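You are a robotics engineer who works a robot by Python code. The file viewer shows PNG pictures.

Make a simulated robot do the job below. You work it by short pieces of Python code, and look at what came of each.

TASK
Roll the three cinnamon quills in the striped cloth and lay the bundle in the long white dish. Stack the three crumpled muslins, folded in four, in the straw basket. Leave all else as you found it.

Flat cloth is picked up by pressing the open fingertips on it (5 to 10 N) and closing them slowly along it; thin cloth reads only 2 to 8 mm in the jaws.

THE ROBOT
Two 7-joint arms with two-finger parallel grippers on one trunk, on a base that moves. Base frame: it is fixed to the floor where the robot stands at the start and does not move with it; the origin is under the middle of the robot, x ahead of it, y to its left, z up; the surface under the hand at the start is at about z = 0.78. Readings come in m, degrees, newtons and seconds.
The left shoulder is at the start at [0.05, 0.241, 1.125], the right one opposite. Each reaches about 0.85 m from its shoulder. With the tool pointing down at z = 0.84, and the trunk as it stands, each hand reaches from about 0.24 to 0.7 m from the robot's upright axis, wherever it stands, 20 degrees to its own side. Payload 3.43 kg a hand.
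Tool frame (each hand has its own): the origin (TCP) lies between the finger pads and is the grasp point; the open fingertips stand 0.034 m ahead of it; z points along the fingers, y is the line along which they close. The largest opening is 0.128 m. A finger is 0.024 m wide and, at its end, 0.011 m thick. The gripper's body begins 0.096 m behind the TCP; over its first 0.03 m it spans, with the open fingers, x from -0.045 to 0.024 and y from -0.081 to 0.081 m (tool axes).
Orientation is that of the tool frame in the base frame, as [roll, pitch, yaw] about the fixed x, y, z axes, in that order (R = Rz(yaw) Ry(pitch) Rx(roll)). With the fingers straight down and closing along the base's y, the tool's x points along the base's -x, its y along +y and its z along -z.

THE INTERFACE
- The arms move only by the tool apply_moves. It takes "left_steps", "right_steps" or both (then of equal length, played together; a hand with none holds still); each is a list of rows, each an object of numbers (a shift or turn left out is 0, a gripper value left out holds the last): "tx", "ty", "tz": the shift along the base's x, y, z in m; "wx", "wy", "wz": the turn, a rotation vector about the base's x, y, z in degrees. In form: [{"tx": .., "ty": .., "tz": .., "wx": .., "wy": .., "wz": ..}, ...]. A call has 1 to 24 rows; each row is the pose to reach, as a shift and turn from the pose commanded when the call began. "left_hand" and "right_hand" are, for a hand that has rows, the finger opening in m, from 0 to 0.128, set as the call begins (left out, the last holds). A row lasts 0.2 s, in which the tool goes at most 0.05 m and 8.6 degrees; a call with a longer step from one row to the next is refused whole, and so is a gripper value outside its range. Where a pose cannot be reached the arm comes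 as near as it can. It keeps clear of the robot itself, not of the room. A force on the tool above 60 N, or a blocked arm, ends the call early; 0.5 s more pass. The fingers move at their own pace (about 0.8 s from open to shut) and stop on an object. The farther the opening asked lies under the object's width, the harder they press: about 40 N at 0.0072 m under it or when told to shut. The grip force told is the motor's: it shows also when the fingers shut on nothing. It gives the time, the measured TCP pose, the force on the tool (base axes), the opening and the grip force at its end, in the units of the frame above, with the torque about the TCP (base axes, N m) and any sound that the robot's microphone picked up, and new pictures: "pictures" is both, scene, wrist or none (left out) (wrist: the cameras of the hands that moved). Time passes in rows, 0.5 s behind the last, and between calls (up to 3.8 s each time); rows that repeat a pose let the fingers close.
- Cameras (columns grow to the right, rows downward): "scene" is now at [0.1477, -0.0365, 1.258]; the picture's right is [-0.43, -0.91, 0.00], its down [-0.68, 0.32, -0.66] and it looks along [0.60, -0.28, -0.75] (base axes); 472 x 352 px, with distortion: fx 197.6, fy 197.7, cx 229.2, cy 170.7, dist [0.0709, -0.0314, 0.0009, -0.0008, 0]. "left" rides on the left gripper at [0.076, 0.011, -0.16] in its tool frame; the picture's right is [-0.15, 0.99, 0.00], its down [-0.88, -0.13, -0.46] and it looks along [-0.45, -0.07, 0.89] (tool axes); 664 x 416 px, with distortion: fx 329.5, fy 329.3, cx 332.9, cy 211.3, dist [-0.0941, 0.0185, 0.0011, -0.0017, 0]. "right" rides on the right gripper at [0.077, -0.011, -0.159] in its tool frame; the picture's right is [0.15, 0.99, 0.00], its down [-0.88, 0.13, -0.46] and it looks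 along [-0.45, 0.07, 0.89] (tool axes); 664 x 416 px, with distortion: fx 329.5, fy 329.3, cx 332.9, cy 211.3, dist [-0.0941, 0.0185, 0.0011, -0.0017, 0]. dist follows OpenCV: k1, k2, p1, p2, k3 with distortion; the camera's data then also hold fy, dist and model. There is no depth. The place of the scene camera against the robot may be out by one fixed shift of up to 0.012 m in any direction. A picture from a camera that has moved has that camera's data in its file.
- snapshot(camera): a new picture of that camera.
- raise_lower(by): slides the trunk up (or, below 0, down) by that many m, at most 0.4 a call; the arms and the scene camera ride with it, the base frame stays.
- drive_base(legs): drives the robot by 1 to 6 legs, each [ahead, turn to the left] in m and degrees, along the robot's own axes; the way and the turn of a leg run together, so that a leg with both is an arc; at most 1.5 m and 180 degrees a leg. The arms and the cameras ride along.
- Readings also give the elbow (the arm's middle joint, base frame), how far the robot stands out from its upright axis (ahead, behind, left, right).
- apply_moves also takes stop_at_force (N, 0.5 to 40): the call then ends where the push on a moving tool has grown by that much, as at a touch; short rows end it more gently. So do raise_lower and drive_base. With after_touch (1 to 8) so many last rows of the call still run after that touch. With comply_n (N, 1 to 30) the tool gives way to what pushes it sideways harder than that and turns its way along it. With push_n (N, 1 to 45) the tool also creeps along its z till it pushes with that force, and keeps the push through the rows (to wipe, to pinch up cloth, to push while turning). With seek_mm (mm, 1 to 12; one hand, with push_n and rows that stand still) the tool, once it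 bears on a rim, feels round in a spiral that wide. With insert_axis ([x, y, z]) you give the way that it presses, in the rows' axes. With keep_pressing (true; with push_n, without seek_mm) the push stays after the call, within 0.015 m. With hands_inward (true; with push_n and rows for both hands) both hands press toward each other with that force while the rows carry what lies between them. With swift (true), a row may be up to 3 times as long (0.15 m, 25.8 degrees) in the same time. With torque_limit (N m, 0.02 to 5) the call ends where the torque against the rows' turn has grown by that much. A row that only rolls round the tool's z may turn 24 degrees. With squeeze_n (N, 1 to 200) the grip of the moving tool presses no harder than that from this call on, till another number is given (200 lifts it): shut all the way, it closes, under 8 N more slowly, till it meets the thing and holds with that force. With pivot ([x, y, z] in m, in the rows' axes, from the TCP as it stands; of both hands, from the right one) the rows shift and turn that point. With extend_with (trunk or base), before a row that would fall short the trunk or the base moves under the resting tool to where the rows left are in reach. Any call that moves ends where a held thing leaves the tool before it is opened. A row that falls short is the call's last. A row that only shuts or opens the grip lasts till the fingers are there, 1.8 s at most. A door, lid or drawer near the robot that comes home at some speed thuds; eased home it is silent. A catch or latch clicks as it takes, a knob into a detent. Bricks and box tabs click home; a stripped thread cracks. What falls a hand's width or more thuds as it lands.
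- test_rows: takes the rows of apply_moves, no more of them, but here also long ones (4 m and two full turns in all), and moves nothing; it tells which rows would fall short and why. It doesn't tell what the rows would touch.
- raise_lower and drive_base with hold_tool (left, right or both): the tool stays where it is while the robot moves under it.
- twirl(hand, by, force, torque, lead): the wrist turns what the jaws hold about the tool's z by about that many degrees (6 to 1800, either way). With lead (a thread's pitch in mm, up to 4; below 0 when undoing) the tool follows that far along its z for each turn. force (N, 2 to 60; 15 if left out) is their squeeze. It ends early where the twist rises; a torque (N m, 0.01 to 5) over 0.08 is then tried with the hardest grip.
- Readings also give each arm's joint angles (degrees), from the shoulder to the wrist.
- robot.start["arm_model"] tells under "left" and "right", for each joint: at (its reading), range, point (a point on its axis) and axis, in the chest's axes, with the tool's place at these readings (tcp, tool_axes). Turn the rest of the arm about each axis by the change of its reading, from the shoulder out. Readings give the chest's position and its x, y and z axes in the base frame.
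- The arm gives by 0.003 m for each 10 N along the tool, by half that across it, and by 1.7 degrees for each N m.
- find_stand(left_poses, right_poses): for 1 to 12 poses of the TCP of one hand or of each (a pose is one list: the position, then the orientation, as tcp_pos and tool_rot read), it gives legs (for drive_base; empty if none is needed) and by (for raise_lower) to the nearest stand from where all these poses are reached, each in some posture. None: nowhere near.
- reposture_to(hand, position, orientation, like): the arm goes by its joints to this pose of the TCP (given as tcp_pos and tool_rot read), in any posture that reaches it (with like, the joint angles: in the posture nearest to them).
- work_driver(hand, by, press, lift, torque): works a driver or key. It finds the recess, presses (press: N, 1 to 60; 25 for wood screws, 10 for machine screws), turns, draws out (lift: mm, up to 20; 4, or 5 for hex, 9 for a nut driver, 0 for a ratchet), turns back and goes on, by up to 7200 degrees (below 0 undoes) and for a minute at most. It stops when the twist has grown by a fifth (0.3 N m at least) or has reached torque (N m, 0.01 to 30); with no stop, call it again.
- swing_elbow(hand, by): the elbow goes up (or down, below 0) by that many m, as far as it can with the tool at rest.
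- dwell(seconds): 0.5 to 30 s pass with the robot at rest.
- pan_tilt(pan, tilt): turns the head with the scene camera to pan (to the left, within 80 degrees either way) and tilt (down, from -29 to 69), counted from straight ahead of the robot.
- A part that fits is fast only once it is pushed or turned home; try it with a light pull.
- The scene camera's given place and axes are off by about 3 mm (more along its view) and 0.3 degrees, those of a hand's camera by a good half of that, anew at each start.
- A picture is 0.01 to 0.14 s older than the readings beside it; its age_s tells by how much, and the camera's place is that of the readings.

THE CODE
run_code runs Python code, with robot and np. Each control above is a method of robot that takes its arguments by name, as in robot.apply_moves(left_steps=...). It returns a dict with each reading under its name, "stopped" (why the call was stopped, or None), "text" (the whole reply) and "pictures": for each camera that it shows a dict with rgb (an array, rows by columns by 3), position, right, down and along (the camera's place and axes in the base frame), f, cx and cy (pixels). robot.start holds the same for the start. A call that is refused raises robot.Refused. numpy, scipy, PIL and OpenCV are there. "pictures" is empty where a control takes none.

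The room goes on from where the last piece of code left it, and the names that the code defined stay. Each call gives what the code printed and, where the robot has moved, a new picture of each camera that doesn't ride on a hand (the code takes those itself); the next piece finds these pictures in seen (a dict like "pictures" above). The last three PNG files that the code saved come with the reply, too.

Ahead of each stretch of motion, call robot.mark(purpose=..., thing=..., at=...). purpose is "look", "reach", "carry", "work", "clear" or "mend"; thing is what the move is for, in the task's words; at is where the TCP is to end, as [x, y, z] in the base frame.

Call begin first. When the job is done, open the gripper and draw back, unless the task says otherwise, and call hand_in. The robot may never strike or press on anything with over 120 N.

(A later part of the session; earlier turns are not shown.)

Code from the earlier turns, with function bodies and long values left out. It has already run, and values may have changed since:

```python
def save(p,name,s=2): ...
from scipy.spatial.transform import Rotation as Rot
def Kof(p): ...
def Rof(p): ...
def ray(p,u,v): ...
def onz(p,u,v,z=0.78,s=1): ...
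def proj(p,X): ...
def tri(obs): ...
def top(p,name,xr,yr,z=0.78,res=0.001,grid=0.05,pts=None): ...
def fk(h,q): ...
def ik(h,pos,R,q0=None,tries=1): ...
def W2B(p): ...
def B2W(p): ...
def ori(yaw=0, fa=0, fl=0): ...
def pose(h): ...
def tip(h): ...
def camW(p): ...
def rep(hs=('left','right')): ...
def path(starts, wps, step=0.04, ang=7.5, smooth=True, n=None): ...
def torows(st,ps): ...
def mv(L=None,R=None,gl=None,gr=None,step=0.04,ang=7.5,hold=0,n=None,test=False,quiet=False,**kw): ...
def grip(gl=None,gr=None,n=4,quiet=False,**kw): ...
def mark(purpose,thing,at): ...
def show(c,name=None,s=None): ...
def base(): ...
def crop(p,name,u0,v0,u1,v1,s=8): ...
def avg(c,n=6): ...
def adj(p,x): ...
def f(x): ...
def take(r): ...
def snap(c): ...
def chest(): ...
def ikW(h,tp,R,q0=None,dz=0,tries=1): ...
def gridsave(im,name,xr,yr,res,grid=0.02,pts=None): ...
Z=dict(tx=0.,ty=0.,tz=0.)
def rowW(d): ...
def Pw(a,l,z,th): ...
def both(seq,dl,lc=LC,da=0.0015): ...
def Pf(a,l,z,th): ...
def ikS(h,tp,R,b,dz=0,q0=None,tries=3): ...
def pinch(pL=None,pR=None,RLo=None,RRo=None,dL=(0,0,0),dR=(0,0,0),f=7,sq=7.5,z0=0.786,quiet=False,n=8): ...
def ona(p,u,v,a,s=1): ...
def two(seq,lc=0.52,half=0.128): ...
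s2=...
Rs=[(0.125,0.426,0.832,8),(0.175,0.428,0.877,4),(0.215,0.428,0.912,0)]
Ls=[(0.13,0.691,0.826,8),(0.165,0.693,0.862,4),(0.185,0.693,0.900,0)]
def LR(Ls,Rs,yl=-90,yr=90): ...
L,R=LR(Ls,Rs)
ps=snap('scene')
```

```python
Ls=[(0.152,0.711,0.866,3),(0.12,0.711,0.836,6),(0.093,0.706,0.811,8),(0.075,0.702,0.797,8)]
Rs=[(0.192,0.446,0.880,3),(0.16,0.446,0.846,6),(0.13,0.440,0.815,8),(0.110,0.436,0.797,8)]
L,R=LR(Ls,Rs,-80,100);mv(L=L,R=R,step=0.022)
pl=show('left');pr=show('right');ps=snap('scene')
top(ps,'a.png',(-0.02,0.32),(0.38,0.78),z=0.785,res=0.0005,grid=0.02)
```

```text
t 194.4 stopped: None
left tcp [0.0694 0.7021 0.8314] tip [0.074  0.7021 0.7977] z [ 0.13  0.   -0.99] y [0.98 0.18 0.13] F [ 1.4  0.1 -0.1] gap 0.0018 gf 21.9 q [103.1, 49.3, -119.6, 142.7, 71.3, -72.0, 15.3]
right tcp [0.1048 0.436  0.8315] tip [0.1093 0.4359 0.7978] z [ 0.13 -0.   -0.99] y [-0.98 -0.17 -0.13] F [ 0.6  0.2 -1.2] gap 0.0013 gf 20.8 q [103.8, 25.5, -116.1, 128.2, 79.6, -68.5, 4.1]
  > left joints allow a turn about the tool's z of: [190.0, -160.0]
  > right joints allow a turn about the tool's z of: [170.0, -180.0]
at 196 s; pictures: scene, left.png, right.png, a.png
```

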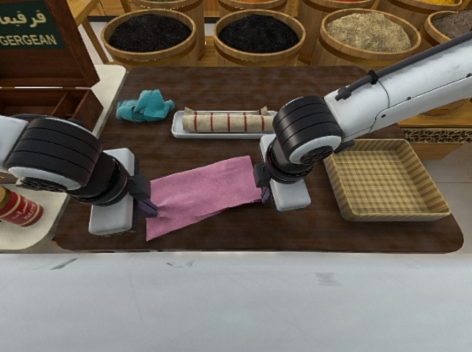

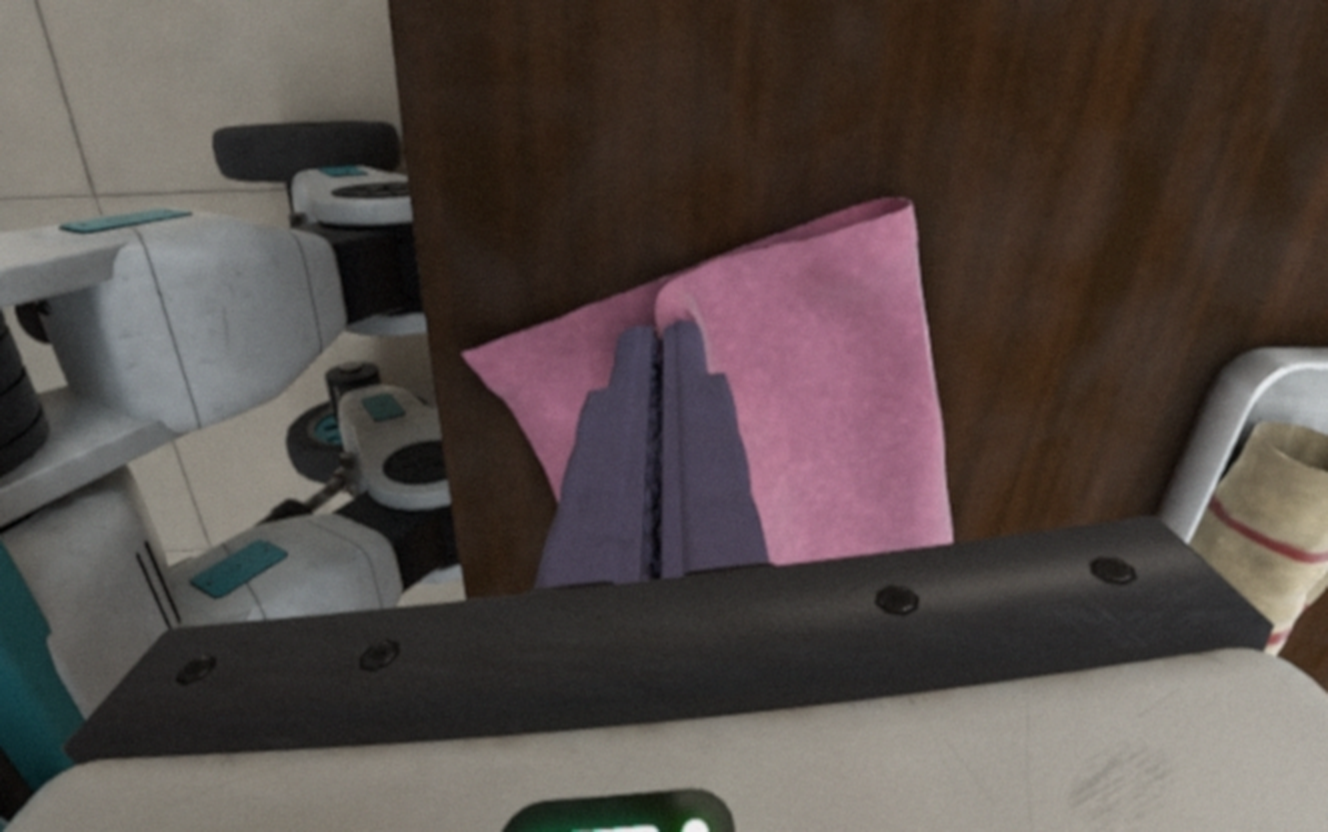

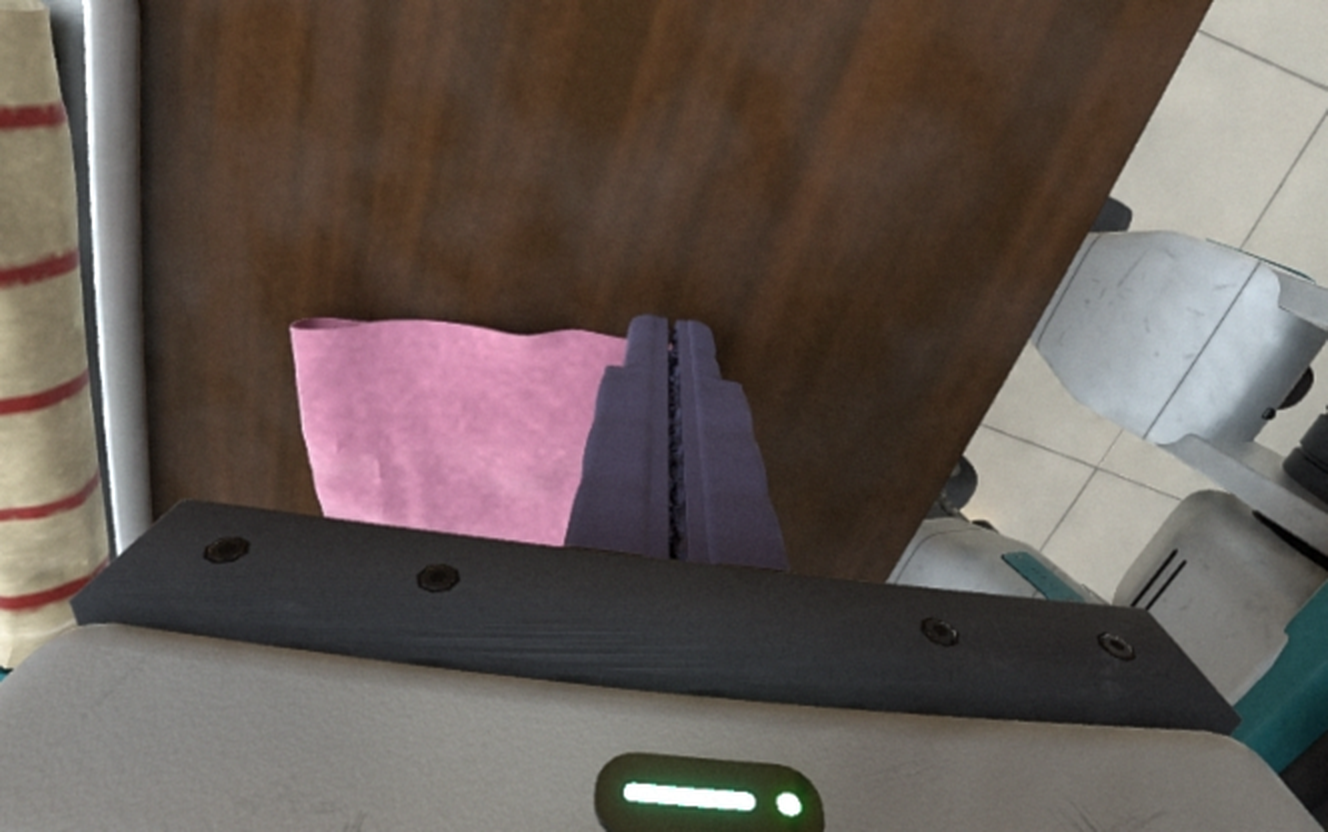

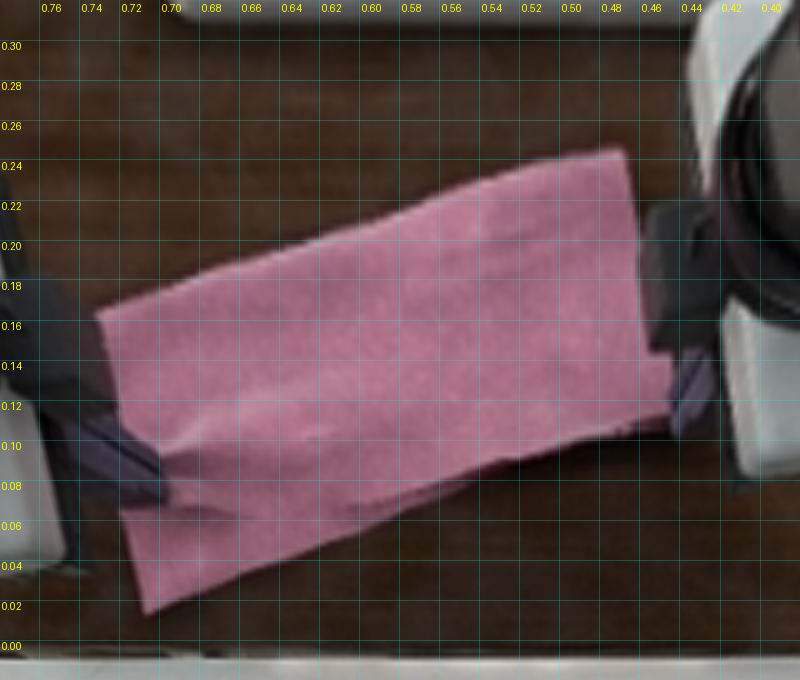

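```python
ps=avg('scene',4);crop(ps,'a.png',130,180,210,250,12)
```

```text
at 196 s; pictures: a.png
```

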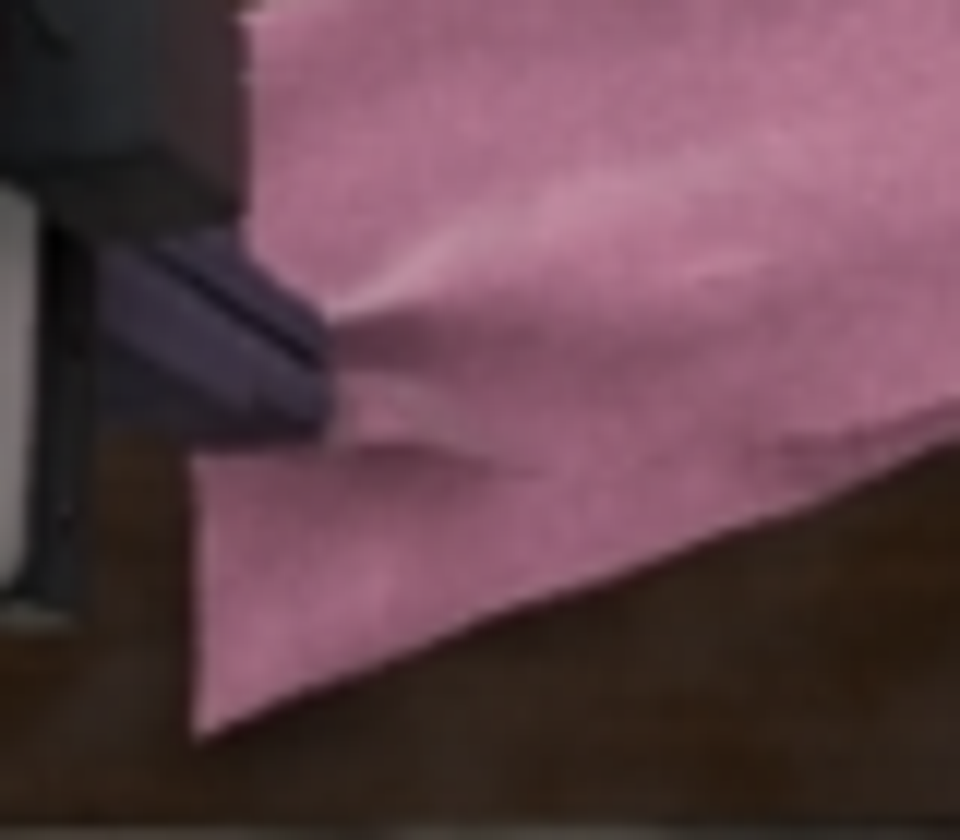

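```python
mark('clear','pink muslin',[0.08,0.56,0.86])
mv(L=[([0.072,0.702,0.7845],ori(-78,0))],R=[([0.107,0.436,0.786],ori(102,4))],step=0.008,quiet=True)
take(robot.apply_moves(left_steps=[Z]*3,push_n=3,keep_pressing=True));rep(['left'])
nv=np.array([0.965,0.26,0])
take(robot.apply_moves(left_steps=[rowW(-nv*d) for d in (0.009,0.018,0.018)],left_hand=0.04,push_n=3));rep(['left'])
grip(gr=0.016,n=1,quiet=True)
pL=tip('left')
mv(L=[(pL+[0,0,0.03],ori(-78)),(pL+[0.03,0.03,0.08],ori(-78))],R=[([0.095,0.433,0.80],ori(102,4)),([0.11,0.41,0.86],ori(102))],step=0.025)
pl=show('left');pr=show('right');ps=snap('scene')
top(ps,'a.png',(-0.02,0.32),(0.38,0.78),z=0.785,res=0.0005,grid=0.02)
```

```text
t 197.8 stopped: None
left tcp [0.073  0.7021 0.8209] tip [0.073  0.7019 0.7869] z [ 0.   -0.01 -1.  ] y [ 0.98  0.2  -0.  ] F [0.8 2.  2.7] gap 0.0018 gf 22.1 q [101.6, 48.8, -118.7, 135.6, 80.9, -70.3, 7.9]
  > left joints allow a turn about the tool's z of: [180.0, -160.0]
t 198.7 stopped: None
left tcp [0.0546 0.6977 0.8199] tip [0.0547 0.6975 0.7859] z [ 0.   -0.01 -1.  ] y [ 0.98  0.2  -0.  ] F [ 1.   2.5 -1. ] gap 0.0398 gf 0.0 q [100.9, 48.2, -118.8, 138.9, 78.9, -70.7, 12.2]
  > left joints allow a turn about the tool's z of: [190.0, -160.0]
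t 200.9 stopped: None
left tcp [0.0853 0.7274 0.9002] tip [0.0853 0.7274 0.8662] z [-0.  0. -1.] y [0.98 0.21 0.  ] F [-0.3  2.1 -1.7] gap 0.0398 gf 0.0 q [111.8, 56.4, -110.8, 135.7, 96.7, -79.9, -1.5]
right tcp [0.1094 0.4104 0.8948] tip [0.1093 0.4107 0.8608] z [-0.    0.01 -1.  ] y [-0.98 -0.21  0.  ] F [-1.  -0.7 -1.4] gap 0.0163 gf 0.1 q [110.5, 34.3, -109.9, 125.5, 99.5, -73.5, -14.9]
  > left joints allow a turn about the tool's z of: [170.0, -170.0]
  > right joints allow a turn about the tool's z of: [210.0, -150.0]
at 201 s; pictures: scene, left.png, right.png, a.png
```

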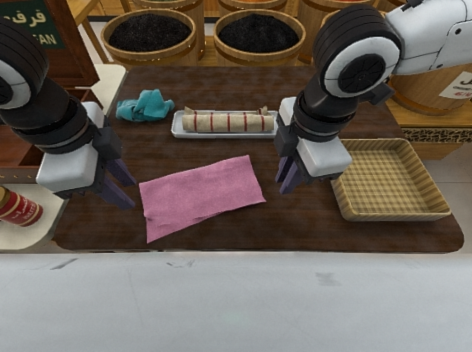

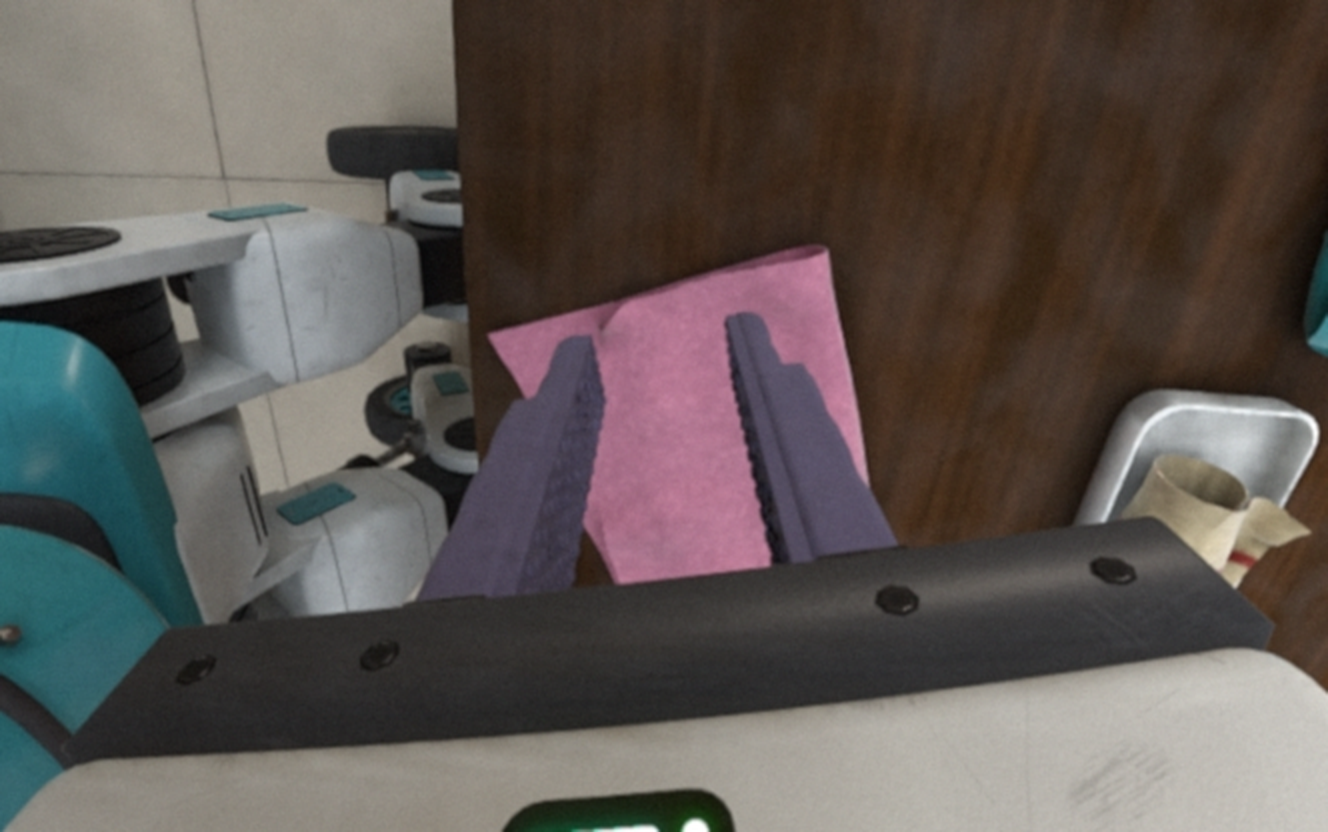

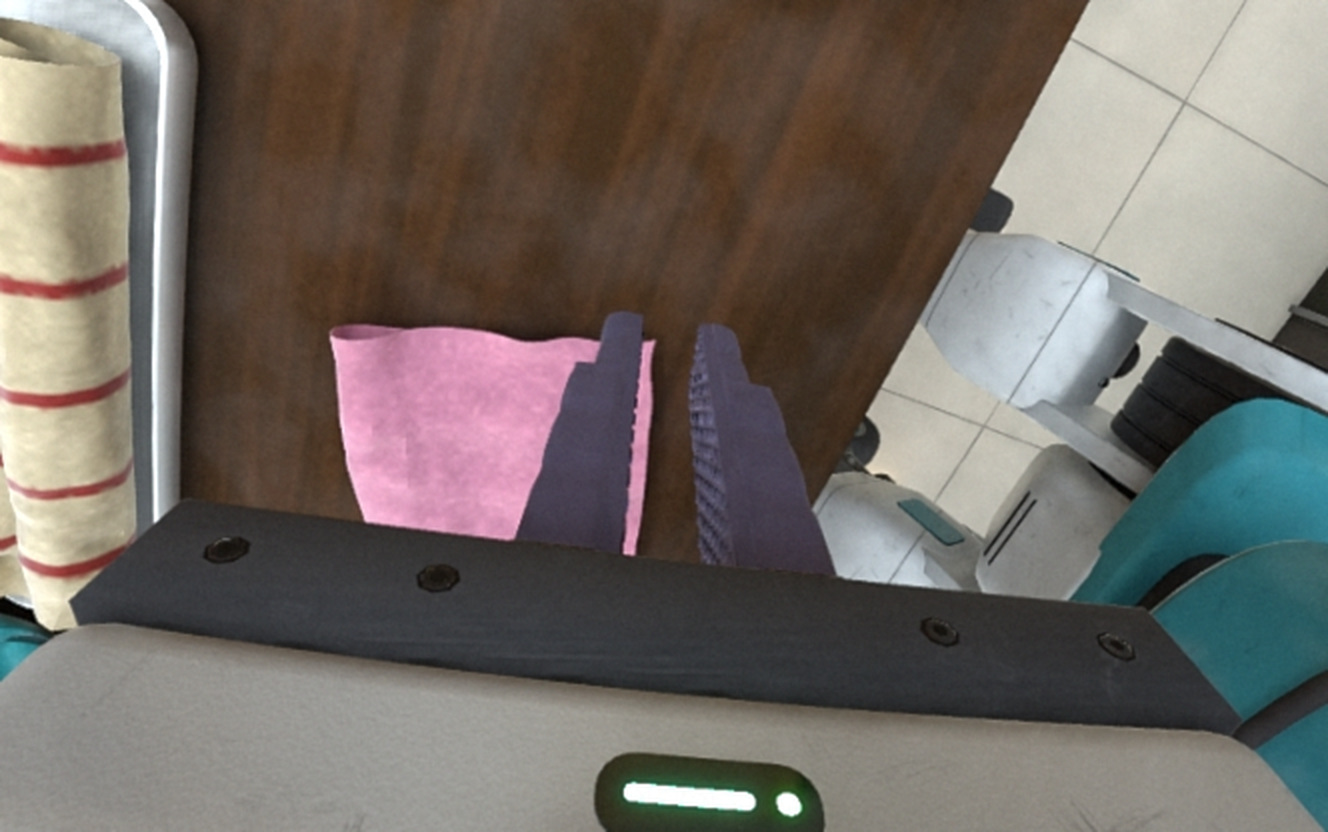

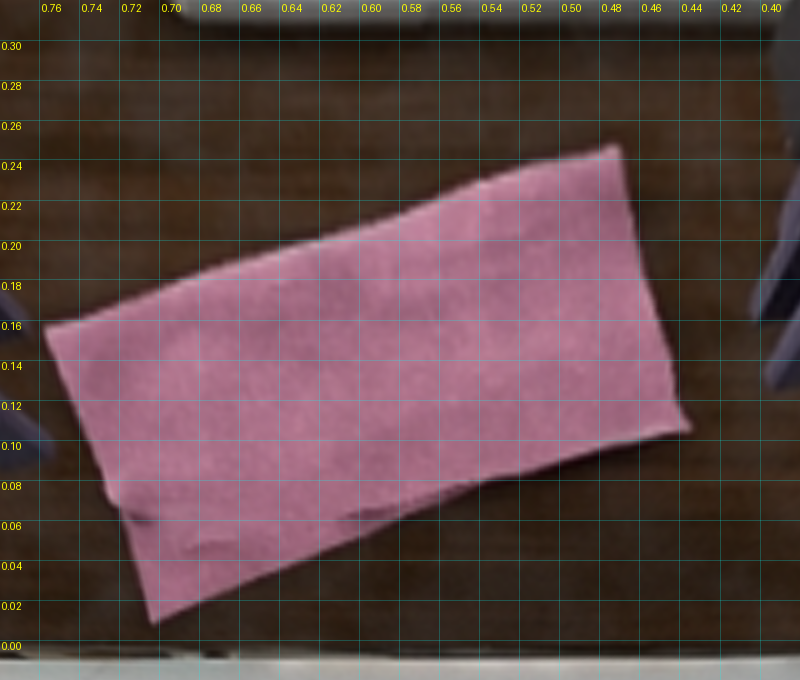

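```python
ps=avg('scene',8);pl=avg('left',6)
def enh(im,lo=1,hi=99):
    g=im.astype(float);a,b=np.percentile(g[...,0][g[...,0]>100],[lo,hi]);return np.clip((g-(a-40))/(b-a+50)*255,0,255).astype(np.uint8)
im=top(ps,None,(0.0,0.12),(0.60,0.77),z=0.785,res=0.0002);gridsave(enh(im),'a.png',(0,0.12),(0.60,0.77),0.0002,0.01)
im=top(pl,None,(0.0,0.12),(0.60,0.77),z=0.785,res=0.0002);gridsave(enh(im),'b.png',(0,0.12),(0.60,0.77),0.0002,0.01)
```

```text
at 201 s; pictures: a.png, b.png
```

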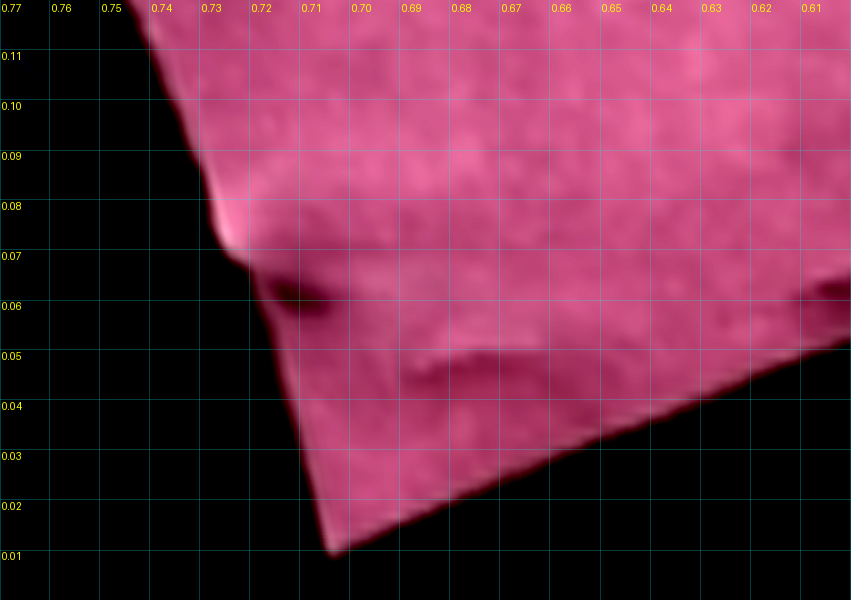

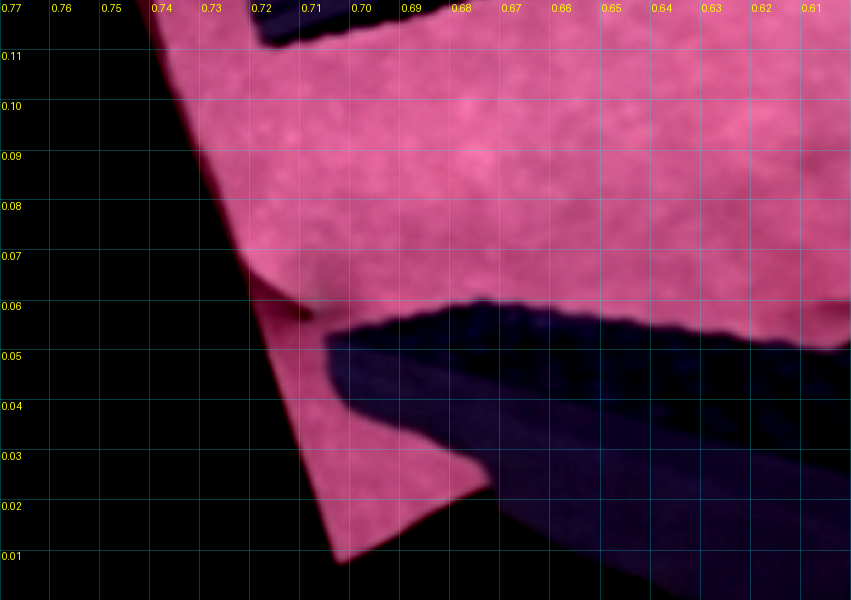

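```python
mark('reach','pink muslin',[0.17,0.46,0.785])
take(robot.drive_base(legs=[[-0.26,36],[0,-72],[0.24,35.7]]));rep();print(base())
ps=avg('scene',4);save(ps,'scene.png',3);pr=show('right')
top(ps,'a.png',(-0.02,0.34),(0.0,0.80),z=0.785,res=0.0007,grid=0.02)
```

```text
t 208.0 stopped: None
left tcp [0.0639 0.5894 0.8996] tip [0.0639 0.5895 0.8656] z [-0.  0. -1.] y [0.97 0.24 0.  ] F [ 0.4  1.2 -1.2] gap 0.0398 gf 0.0 q [111.6, 56.4, -110.7, 135.8, 96.5, -80.0, -1.4]
right tcp [0.0975 0.2732 0.8946] tip [0.0975 0.2734 0.8606] z [-0.    0.01 -1.  ] y [-0.97 -0.24 -0.  ] F [ 0.1 -0.6  0.9] gap 0.0163 gf 0.1 q [110.4, 34.2, -109.9, 125.3, 99.4, -73.6, -14.8]
(np.float64(-0.24638851615581822), np.float64(0.37287079411846413), 1.8999999999999773)
at 208 s; pictures: scene, scene.png, right.png, a.png
```

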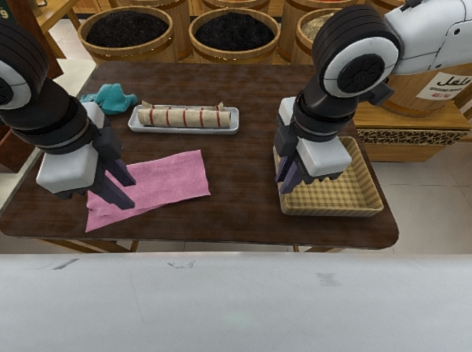

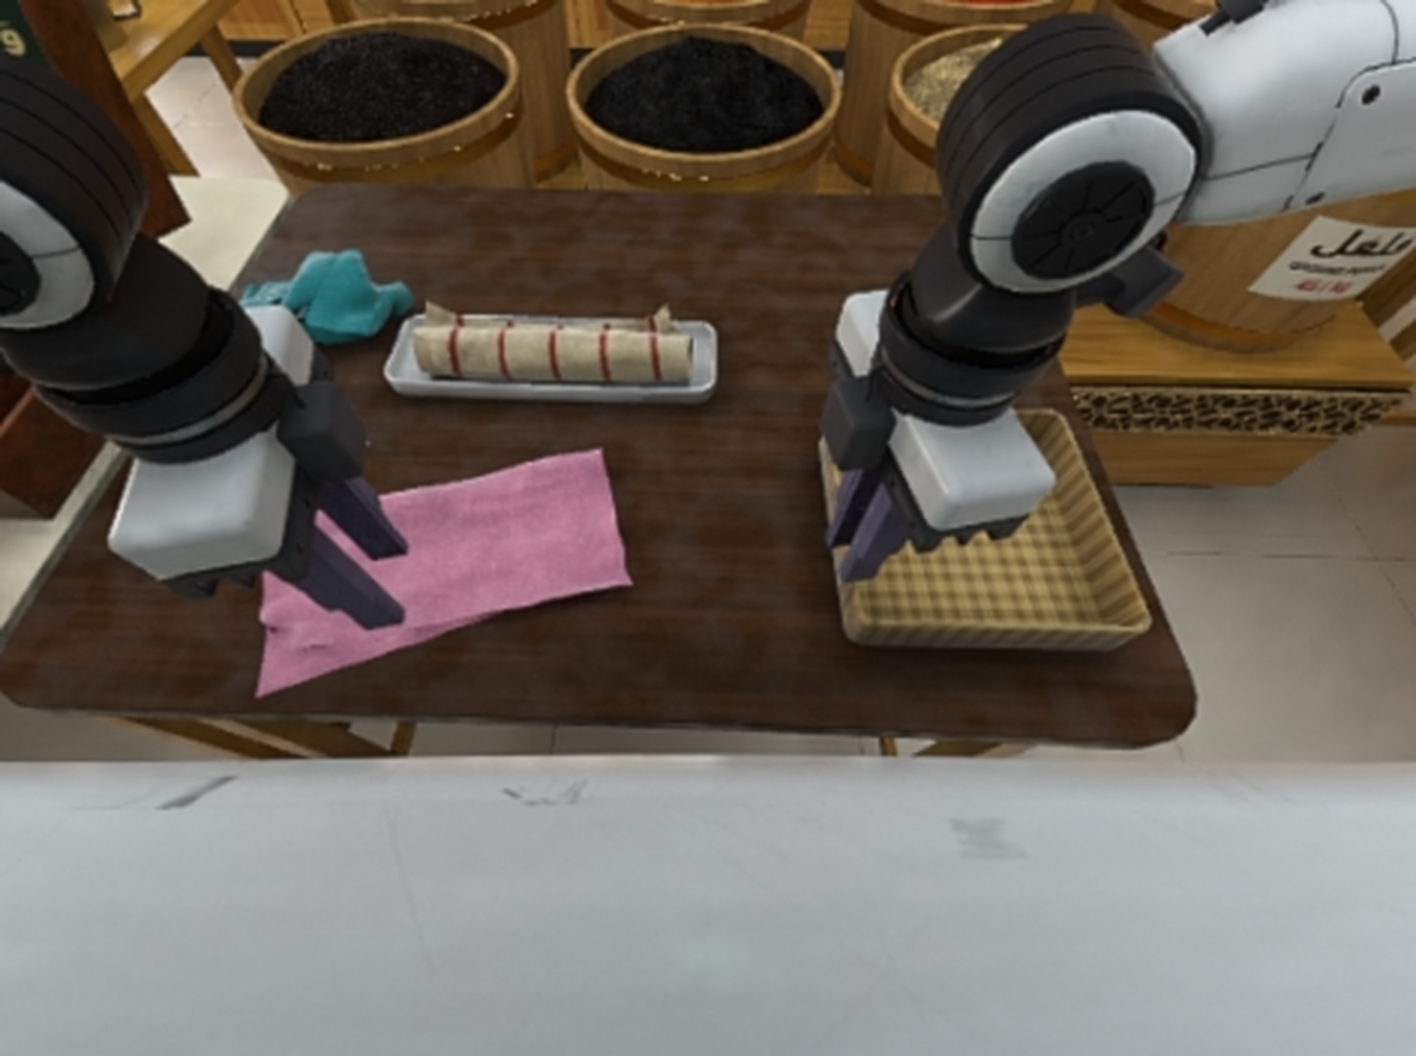

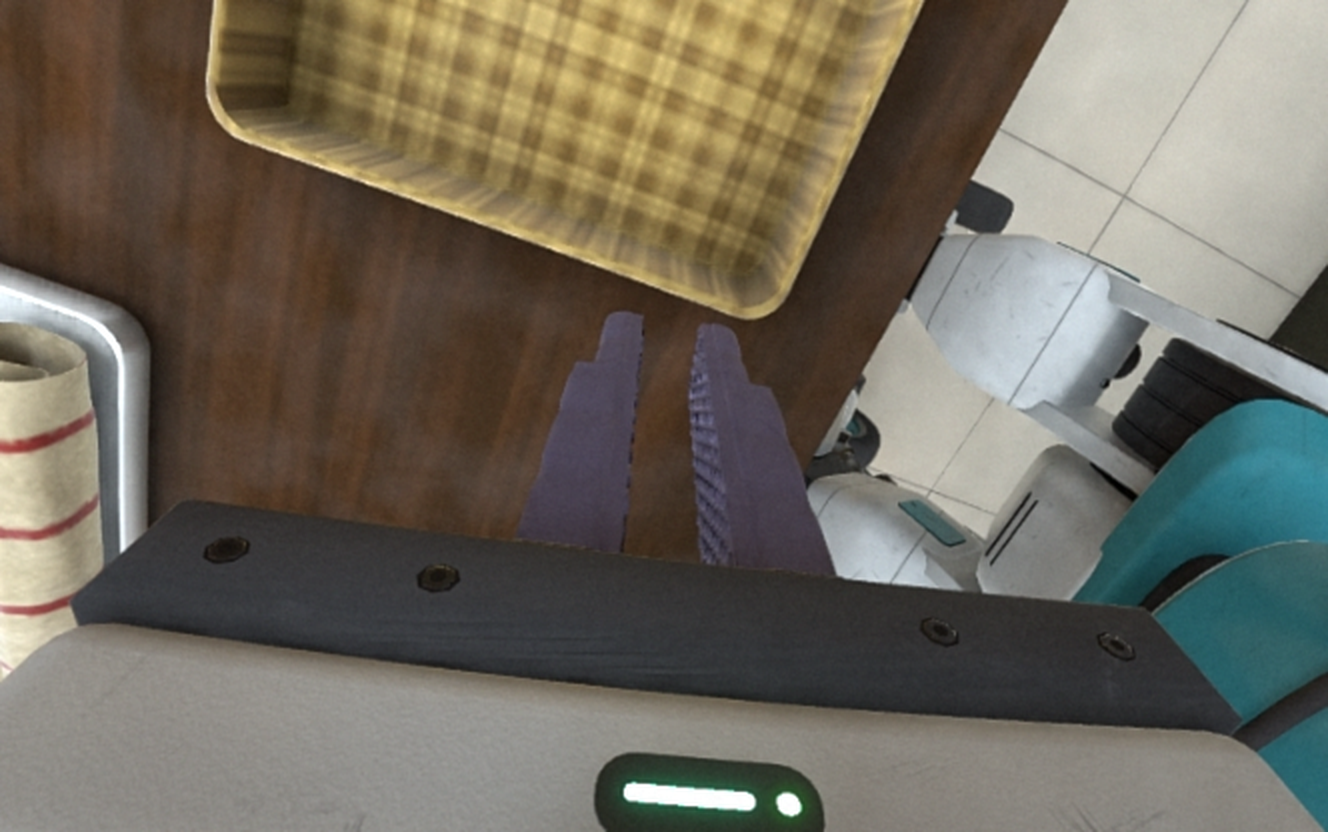

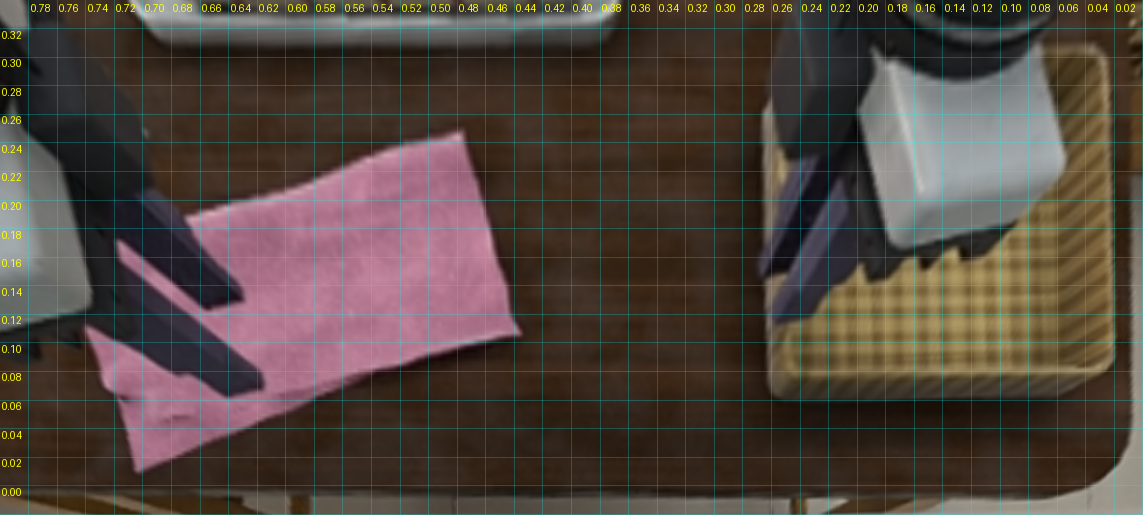

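```python
def oriL(yaw,out=0,fa=0):
    # yaw, then lean 'out' about the closing axis (wrist toward the camera side), then lean ahead
    R=ori(yaw);R=Rot.from_rotvec(R[:,1]*np.radians(-out)).as_matrix()@R
    return Rot.from_rotvec(np.radians([0,-fa,0])).as_matrix()@R
print(oriL(90,10)[:,2])
pL=np.array([0.111,0.461,0.785]);pR=np.array([0.222,0.489,0.785])
for out in (0,6):
    L=[([0.07,0.55,0.87],ori(-35)),(pL+[-0.01,0,0.06],oriL(15,out)),(pL,oriL(15,out))]
    R=[([0.2,0.36,0.88],ori(150)),(pR+[0.01,0,0.06],oriL(195,out)),(pR,oriL(195,out))]
    mv(L=L,R=R,test=True)
for a,z in [(0.085,1.08),(0.235,0.93),(0.125,0.79)]:
    for out in (0,12):
        print(a,z,out,ikW('left',[a,0.217,z],oriL(-90,out),q0=[85,0,-90,90,85,-85,0]),ikW('right',[a,0.103,z],oriL(90,out)))
```

```text
[ 3.85576410e-17  1.73648178e-01 -9.84807753e-01]
16 rows every row is in reach
16 rows every row is in reach
0.085 1.08 0 (array([ 116.,  -20.,  -72.,   63.,  108., -108.,   -2.]), np.float64(0.0), array([0.06, 0.5 , 1.25])) (array([ 135.,   63.,  -95.,  117.,  125., -111.,  -29.]), np.float64(0.0), array([-0.06, -0.13,  1.23]))
0.085 1.08 12 (array([ 109.,  -11.,  -67.,   78.,  104., -100.,    4.]), np.float64(0.0), array([0.08, 0.55, 1.23])) (array([ 132.,   72.,  -93.,  115.,  127., -107.,  -35.]), np.float64(0.0), array([-0.09, -0.15,  1.2 ]))
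0.235 0.93 0 (array([100., -20., -90.,  47.,  99., -91., -25.]), np.float64(14.1), array([0.08, 0.5 , 1.17])) (array([ 115.,   52., -110.,   98.,  105.,  -88.,  -45.]), np.float64(0.0), array([ 0.01, -0.09,  1.2 ]))
0.235 0.93 12 (array([ 93., -13., -80.,  55.,  92., -89., -23.]), np.float64(0.0), array([0.1 , 0.54, 1.15])) (array([ 112.,   60., -106.,   97.,  111.,  -84.,  -53.]), np.float64(0.0), array([-0.02, -0.12,  1.18]))
0.125 0.79 0 (array([ 82., -17., -94.,  71.,  84., -86.,  -3.]), np.float64(0.0), array([0.09, 0.51, 1.08])) (array([ 107.,   65., -122.,  125.,   86.,  -72.,  -30.]), np.float64(0.0), array([-0.03, -0.13,  1.16]))
0.125 0.79 12 (array([ 79.,  -6., -92.,  85.,  80., -76.,  -1.]), np.float64(0.0), array([0.1 , 0.57, 1.07])) (array([ 104.,   75., -119.,  122.,   93.,  -65.,  -44.]), np.float64(0.0), array([-0.08, -0.16,  1.14]))
at 208 s; pictures: scene
```

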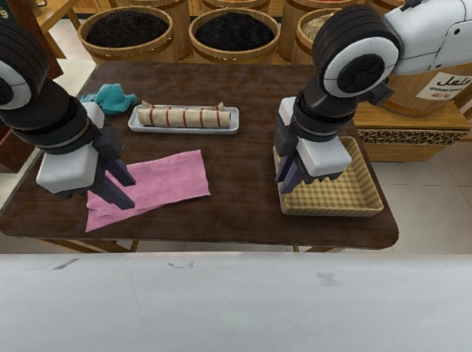

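```python
L=[([0.07,0.55,0.87],ori(-35)),(pL+[-0.004,0,0.045],oriL(15,3))]
R=[([0.2,0.36,0.88],ori(150)),(pR+[0.004,0,0.045],oriL(195,3))]
mv(L=L,R=R,gl=0.036,gr=0.036)
pl=avg('left',3);pr=avg('right',3);save(pl,'left.png');save(pr,'right.png')
im=np.vstack([top(pr,None,(0.17,0.28),(0.40,0.56),z=0.786,res=0.00025),top(pl,None,(0.06,0.17),(0.40,0.56),z=0.786,res=0.00025)])
gridsave(im,'a.png',(0.06,0.28),(0.40,0.56),0.00025,0.01)
```

```text
t 211.8 stopped: None
left tcp [0.1047 0.4607 0.8645] tip [0.1063 0.461  0.8305] z [ 0.05  0.01 -1.  ] y [-0.26  0.97 -0.  ] F [ 0.4  1.6 -2.8] gap 0.0358 gf 0.1 q [105.7, 25.9, -110.6, 121.1, 92.6, -71.8, 105.7]
right tcp [0.2273 0.4898 0.8639] tip [0.2256 0.4892 0.8299] z [-0.05 -0.02 -1.  ] y [ 0.26 -0.97  0.  ] F [-0.9 -0.9  0.1] gap 0.0364 gf 0.0 q [92.9, -11.4, -100.4, 55.9, 100.9, -84.5, -126.7]
  > left joints allow a turn about the tool's z of: [270.0, -90.0]
  > right joints allow a turn about the tool's z of: [300.0, -40.0]
at 212 s; pictures: scene, left.png, right.png, a.png
```

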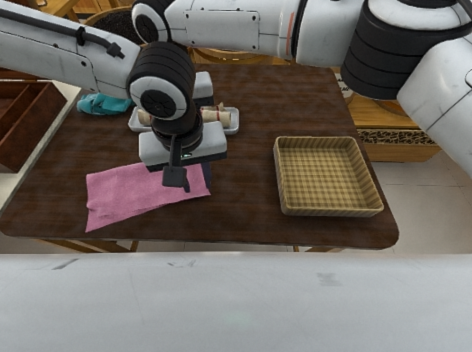

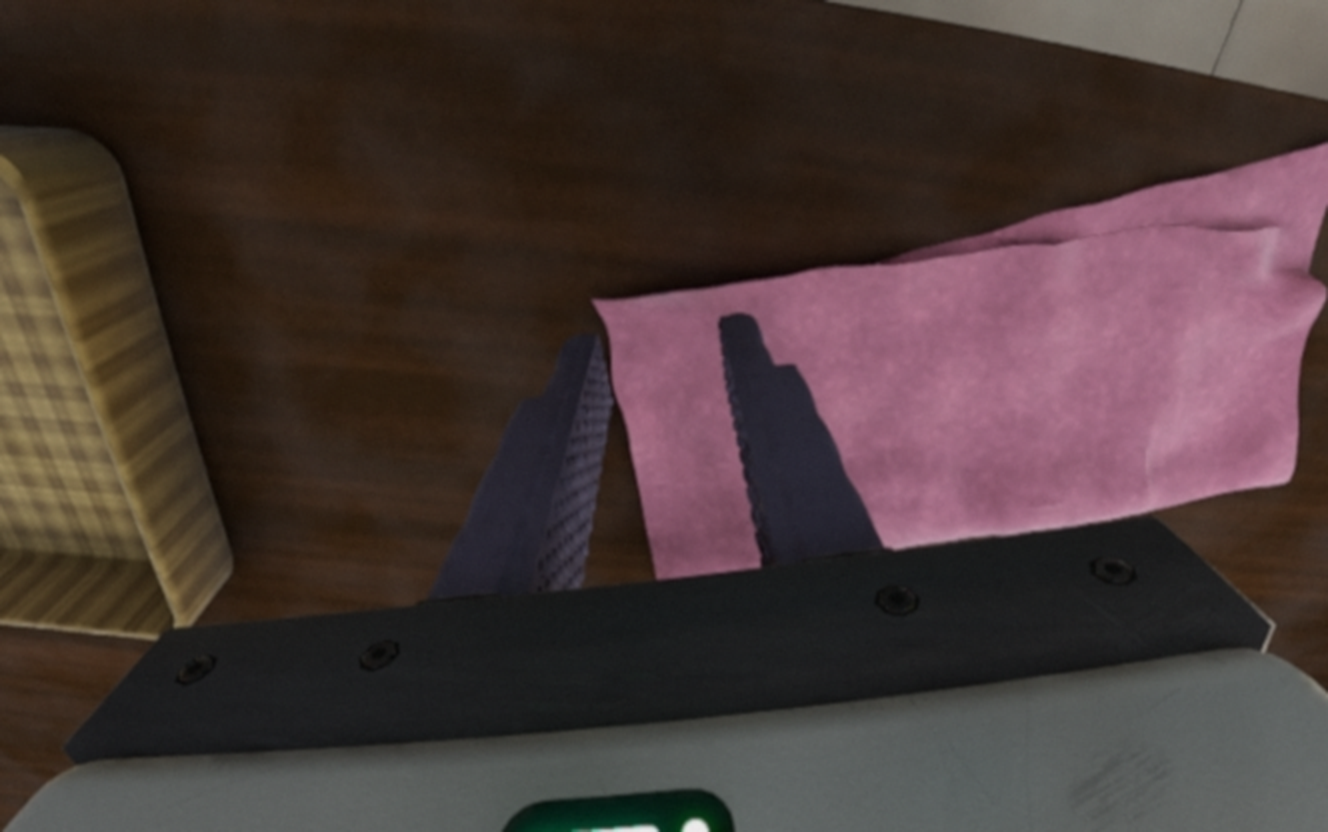

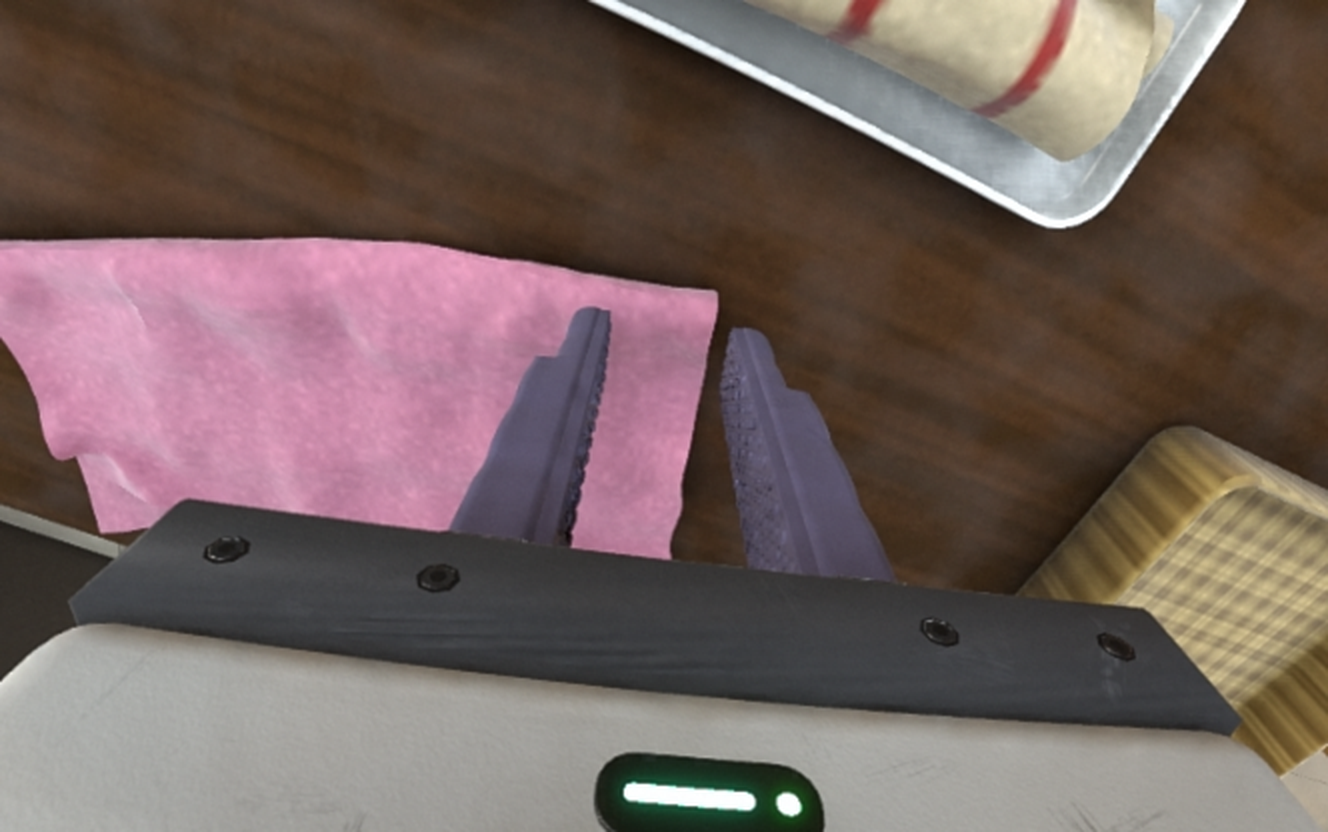

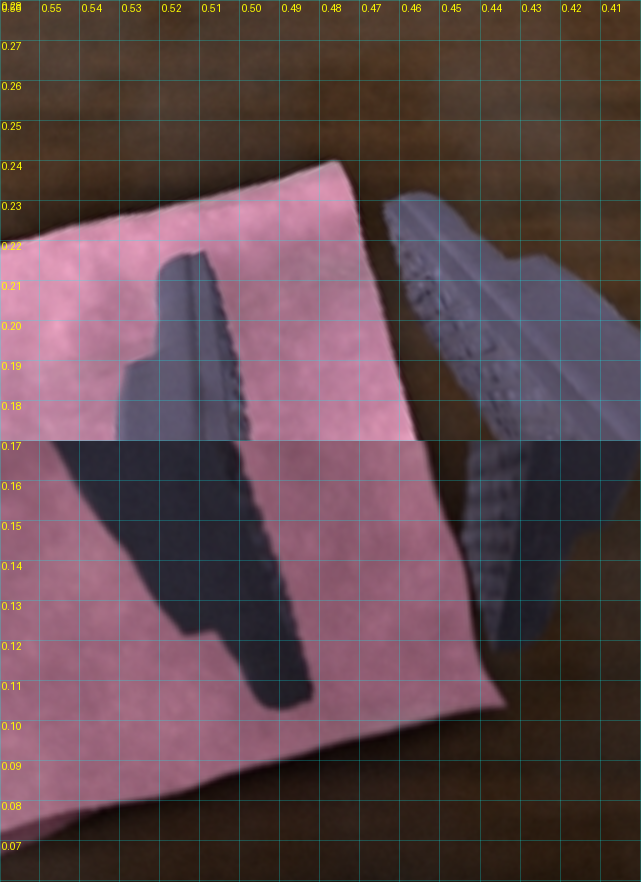

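```python
pL=np.array([0.117,0.468,0.79]);pR=np.array([0.221,0.4955,0.79])
t=mv(L=[(pL,oriL(15,3))],R=[(pR,oriL(195,3))],test=True)
if 'every row' in t['text']:
    pinch(pL,pR,oriL(15,3),oriL(195,3),sq=18,z0=0.789,f=7,n=7)
    pl=avg('left',3);pr=avg('right',3);save(pl,'left.png');save(pr,'right.png')
```

```text
2 rows every row is in reach
left pressed at [0.1172 0.4676 0.7823] 9.2
right pressed at [0.2208 0.4954 0.7819] 4.1
t 218.0 stopped: None
left tcp [0.1157 0.4661 0.8162] tip [0.1175 0.4666 0.7823] z [ 0.05  0.01 -1.  ] y [-0.26  0.97  0.  ] F [0.1 1.8 8.2] gap 0.0022 gf 16.9 q [100.7, 24.7, -115.7, 117.9, 85.7, -67.7, 105.8]
right tcp [0.2219 0.4963 0.8162] tip [0.2202 0.4959 0.7822] z [-0.05 -0.01 -1.  ] y [ 0.26 -0.96 -0.  ] F [-1.1  0.5  6.1] gap 0.0021 gf 15.7 q [88.5, -13.2, -104.3, 54.0, 99.7, -79.5, -127.3]
  > left joints allow a turn about the tool's z of: [270.0, -70.0]
  > right joints allow a turn about the tool's z of: [300.0, -40.0]
at 218 s; pictures: scene, left.png, right.png
```

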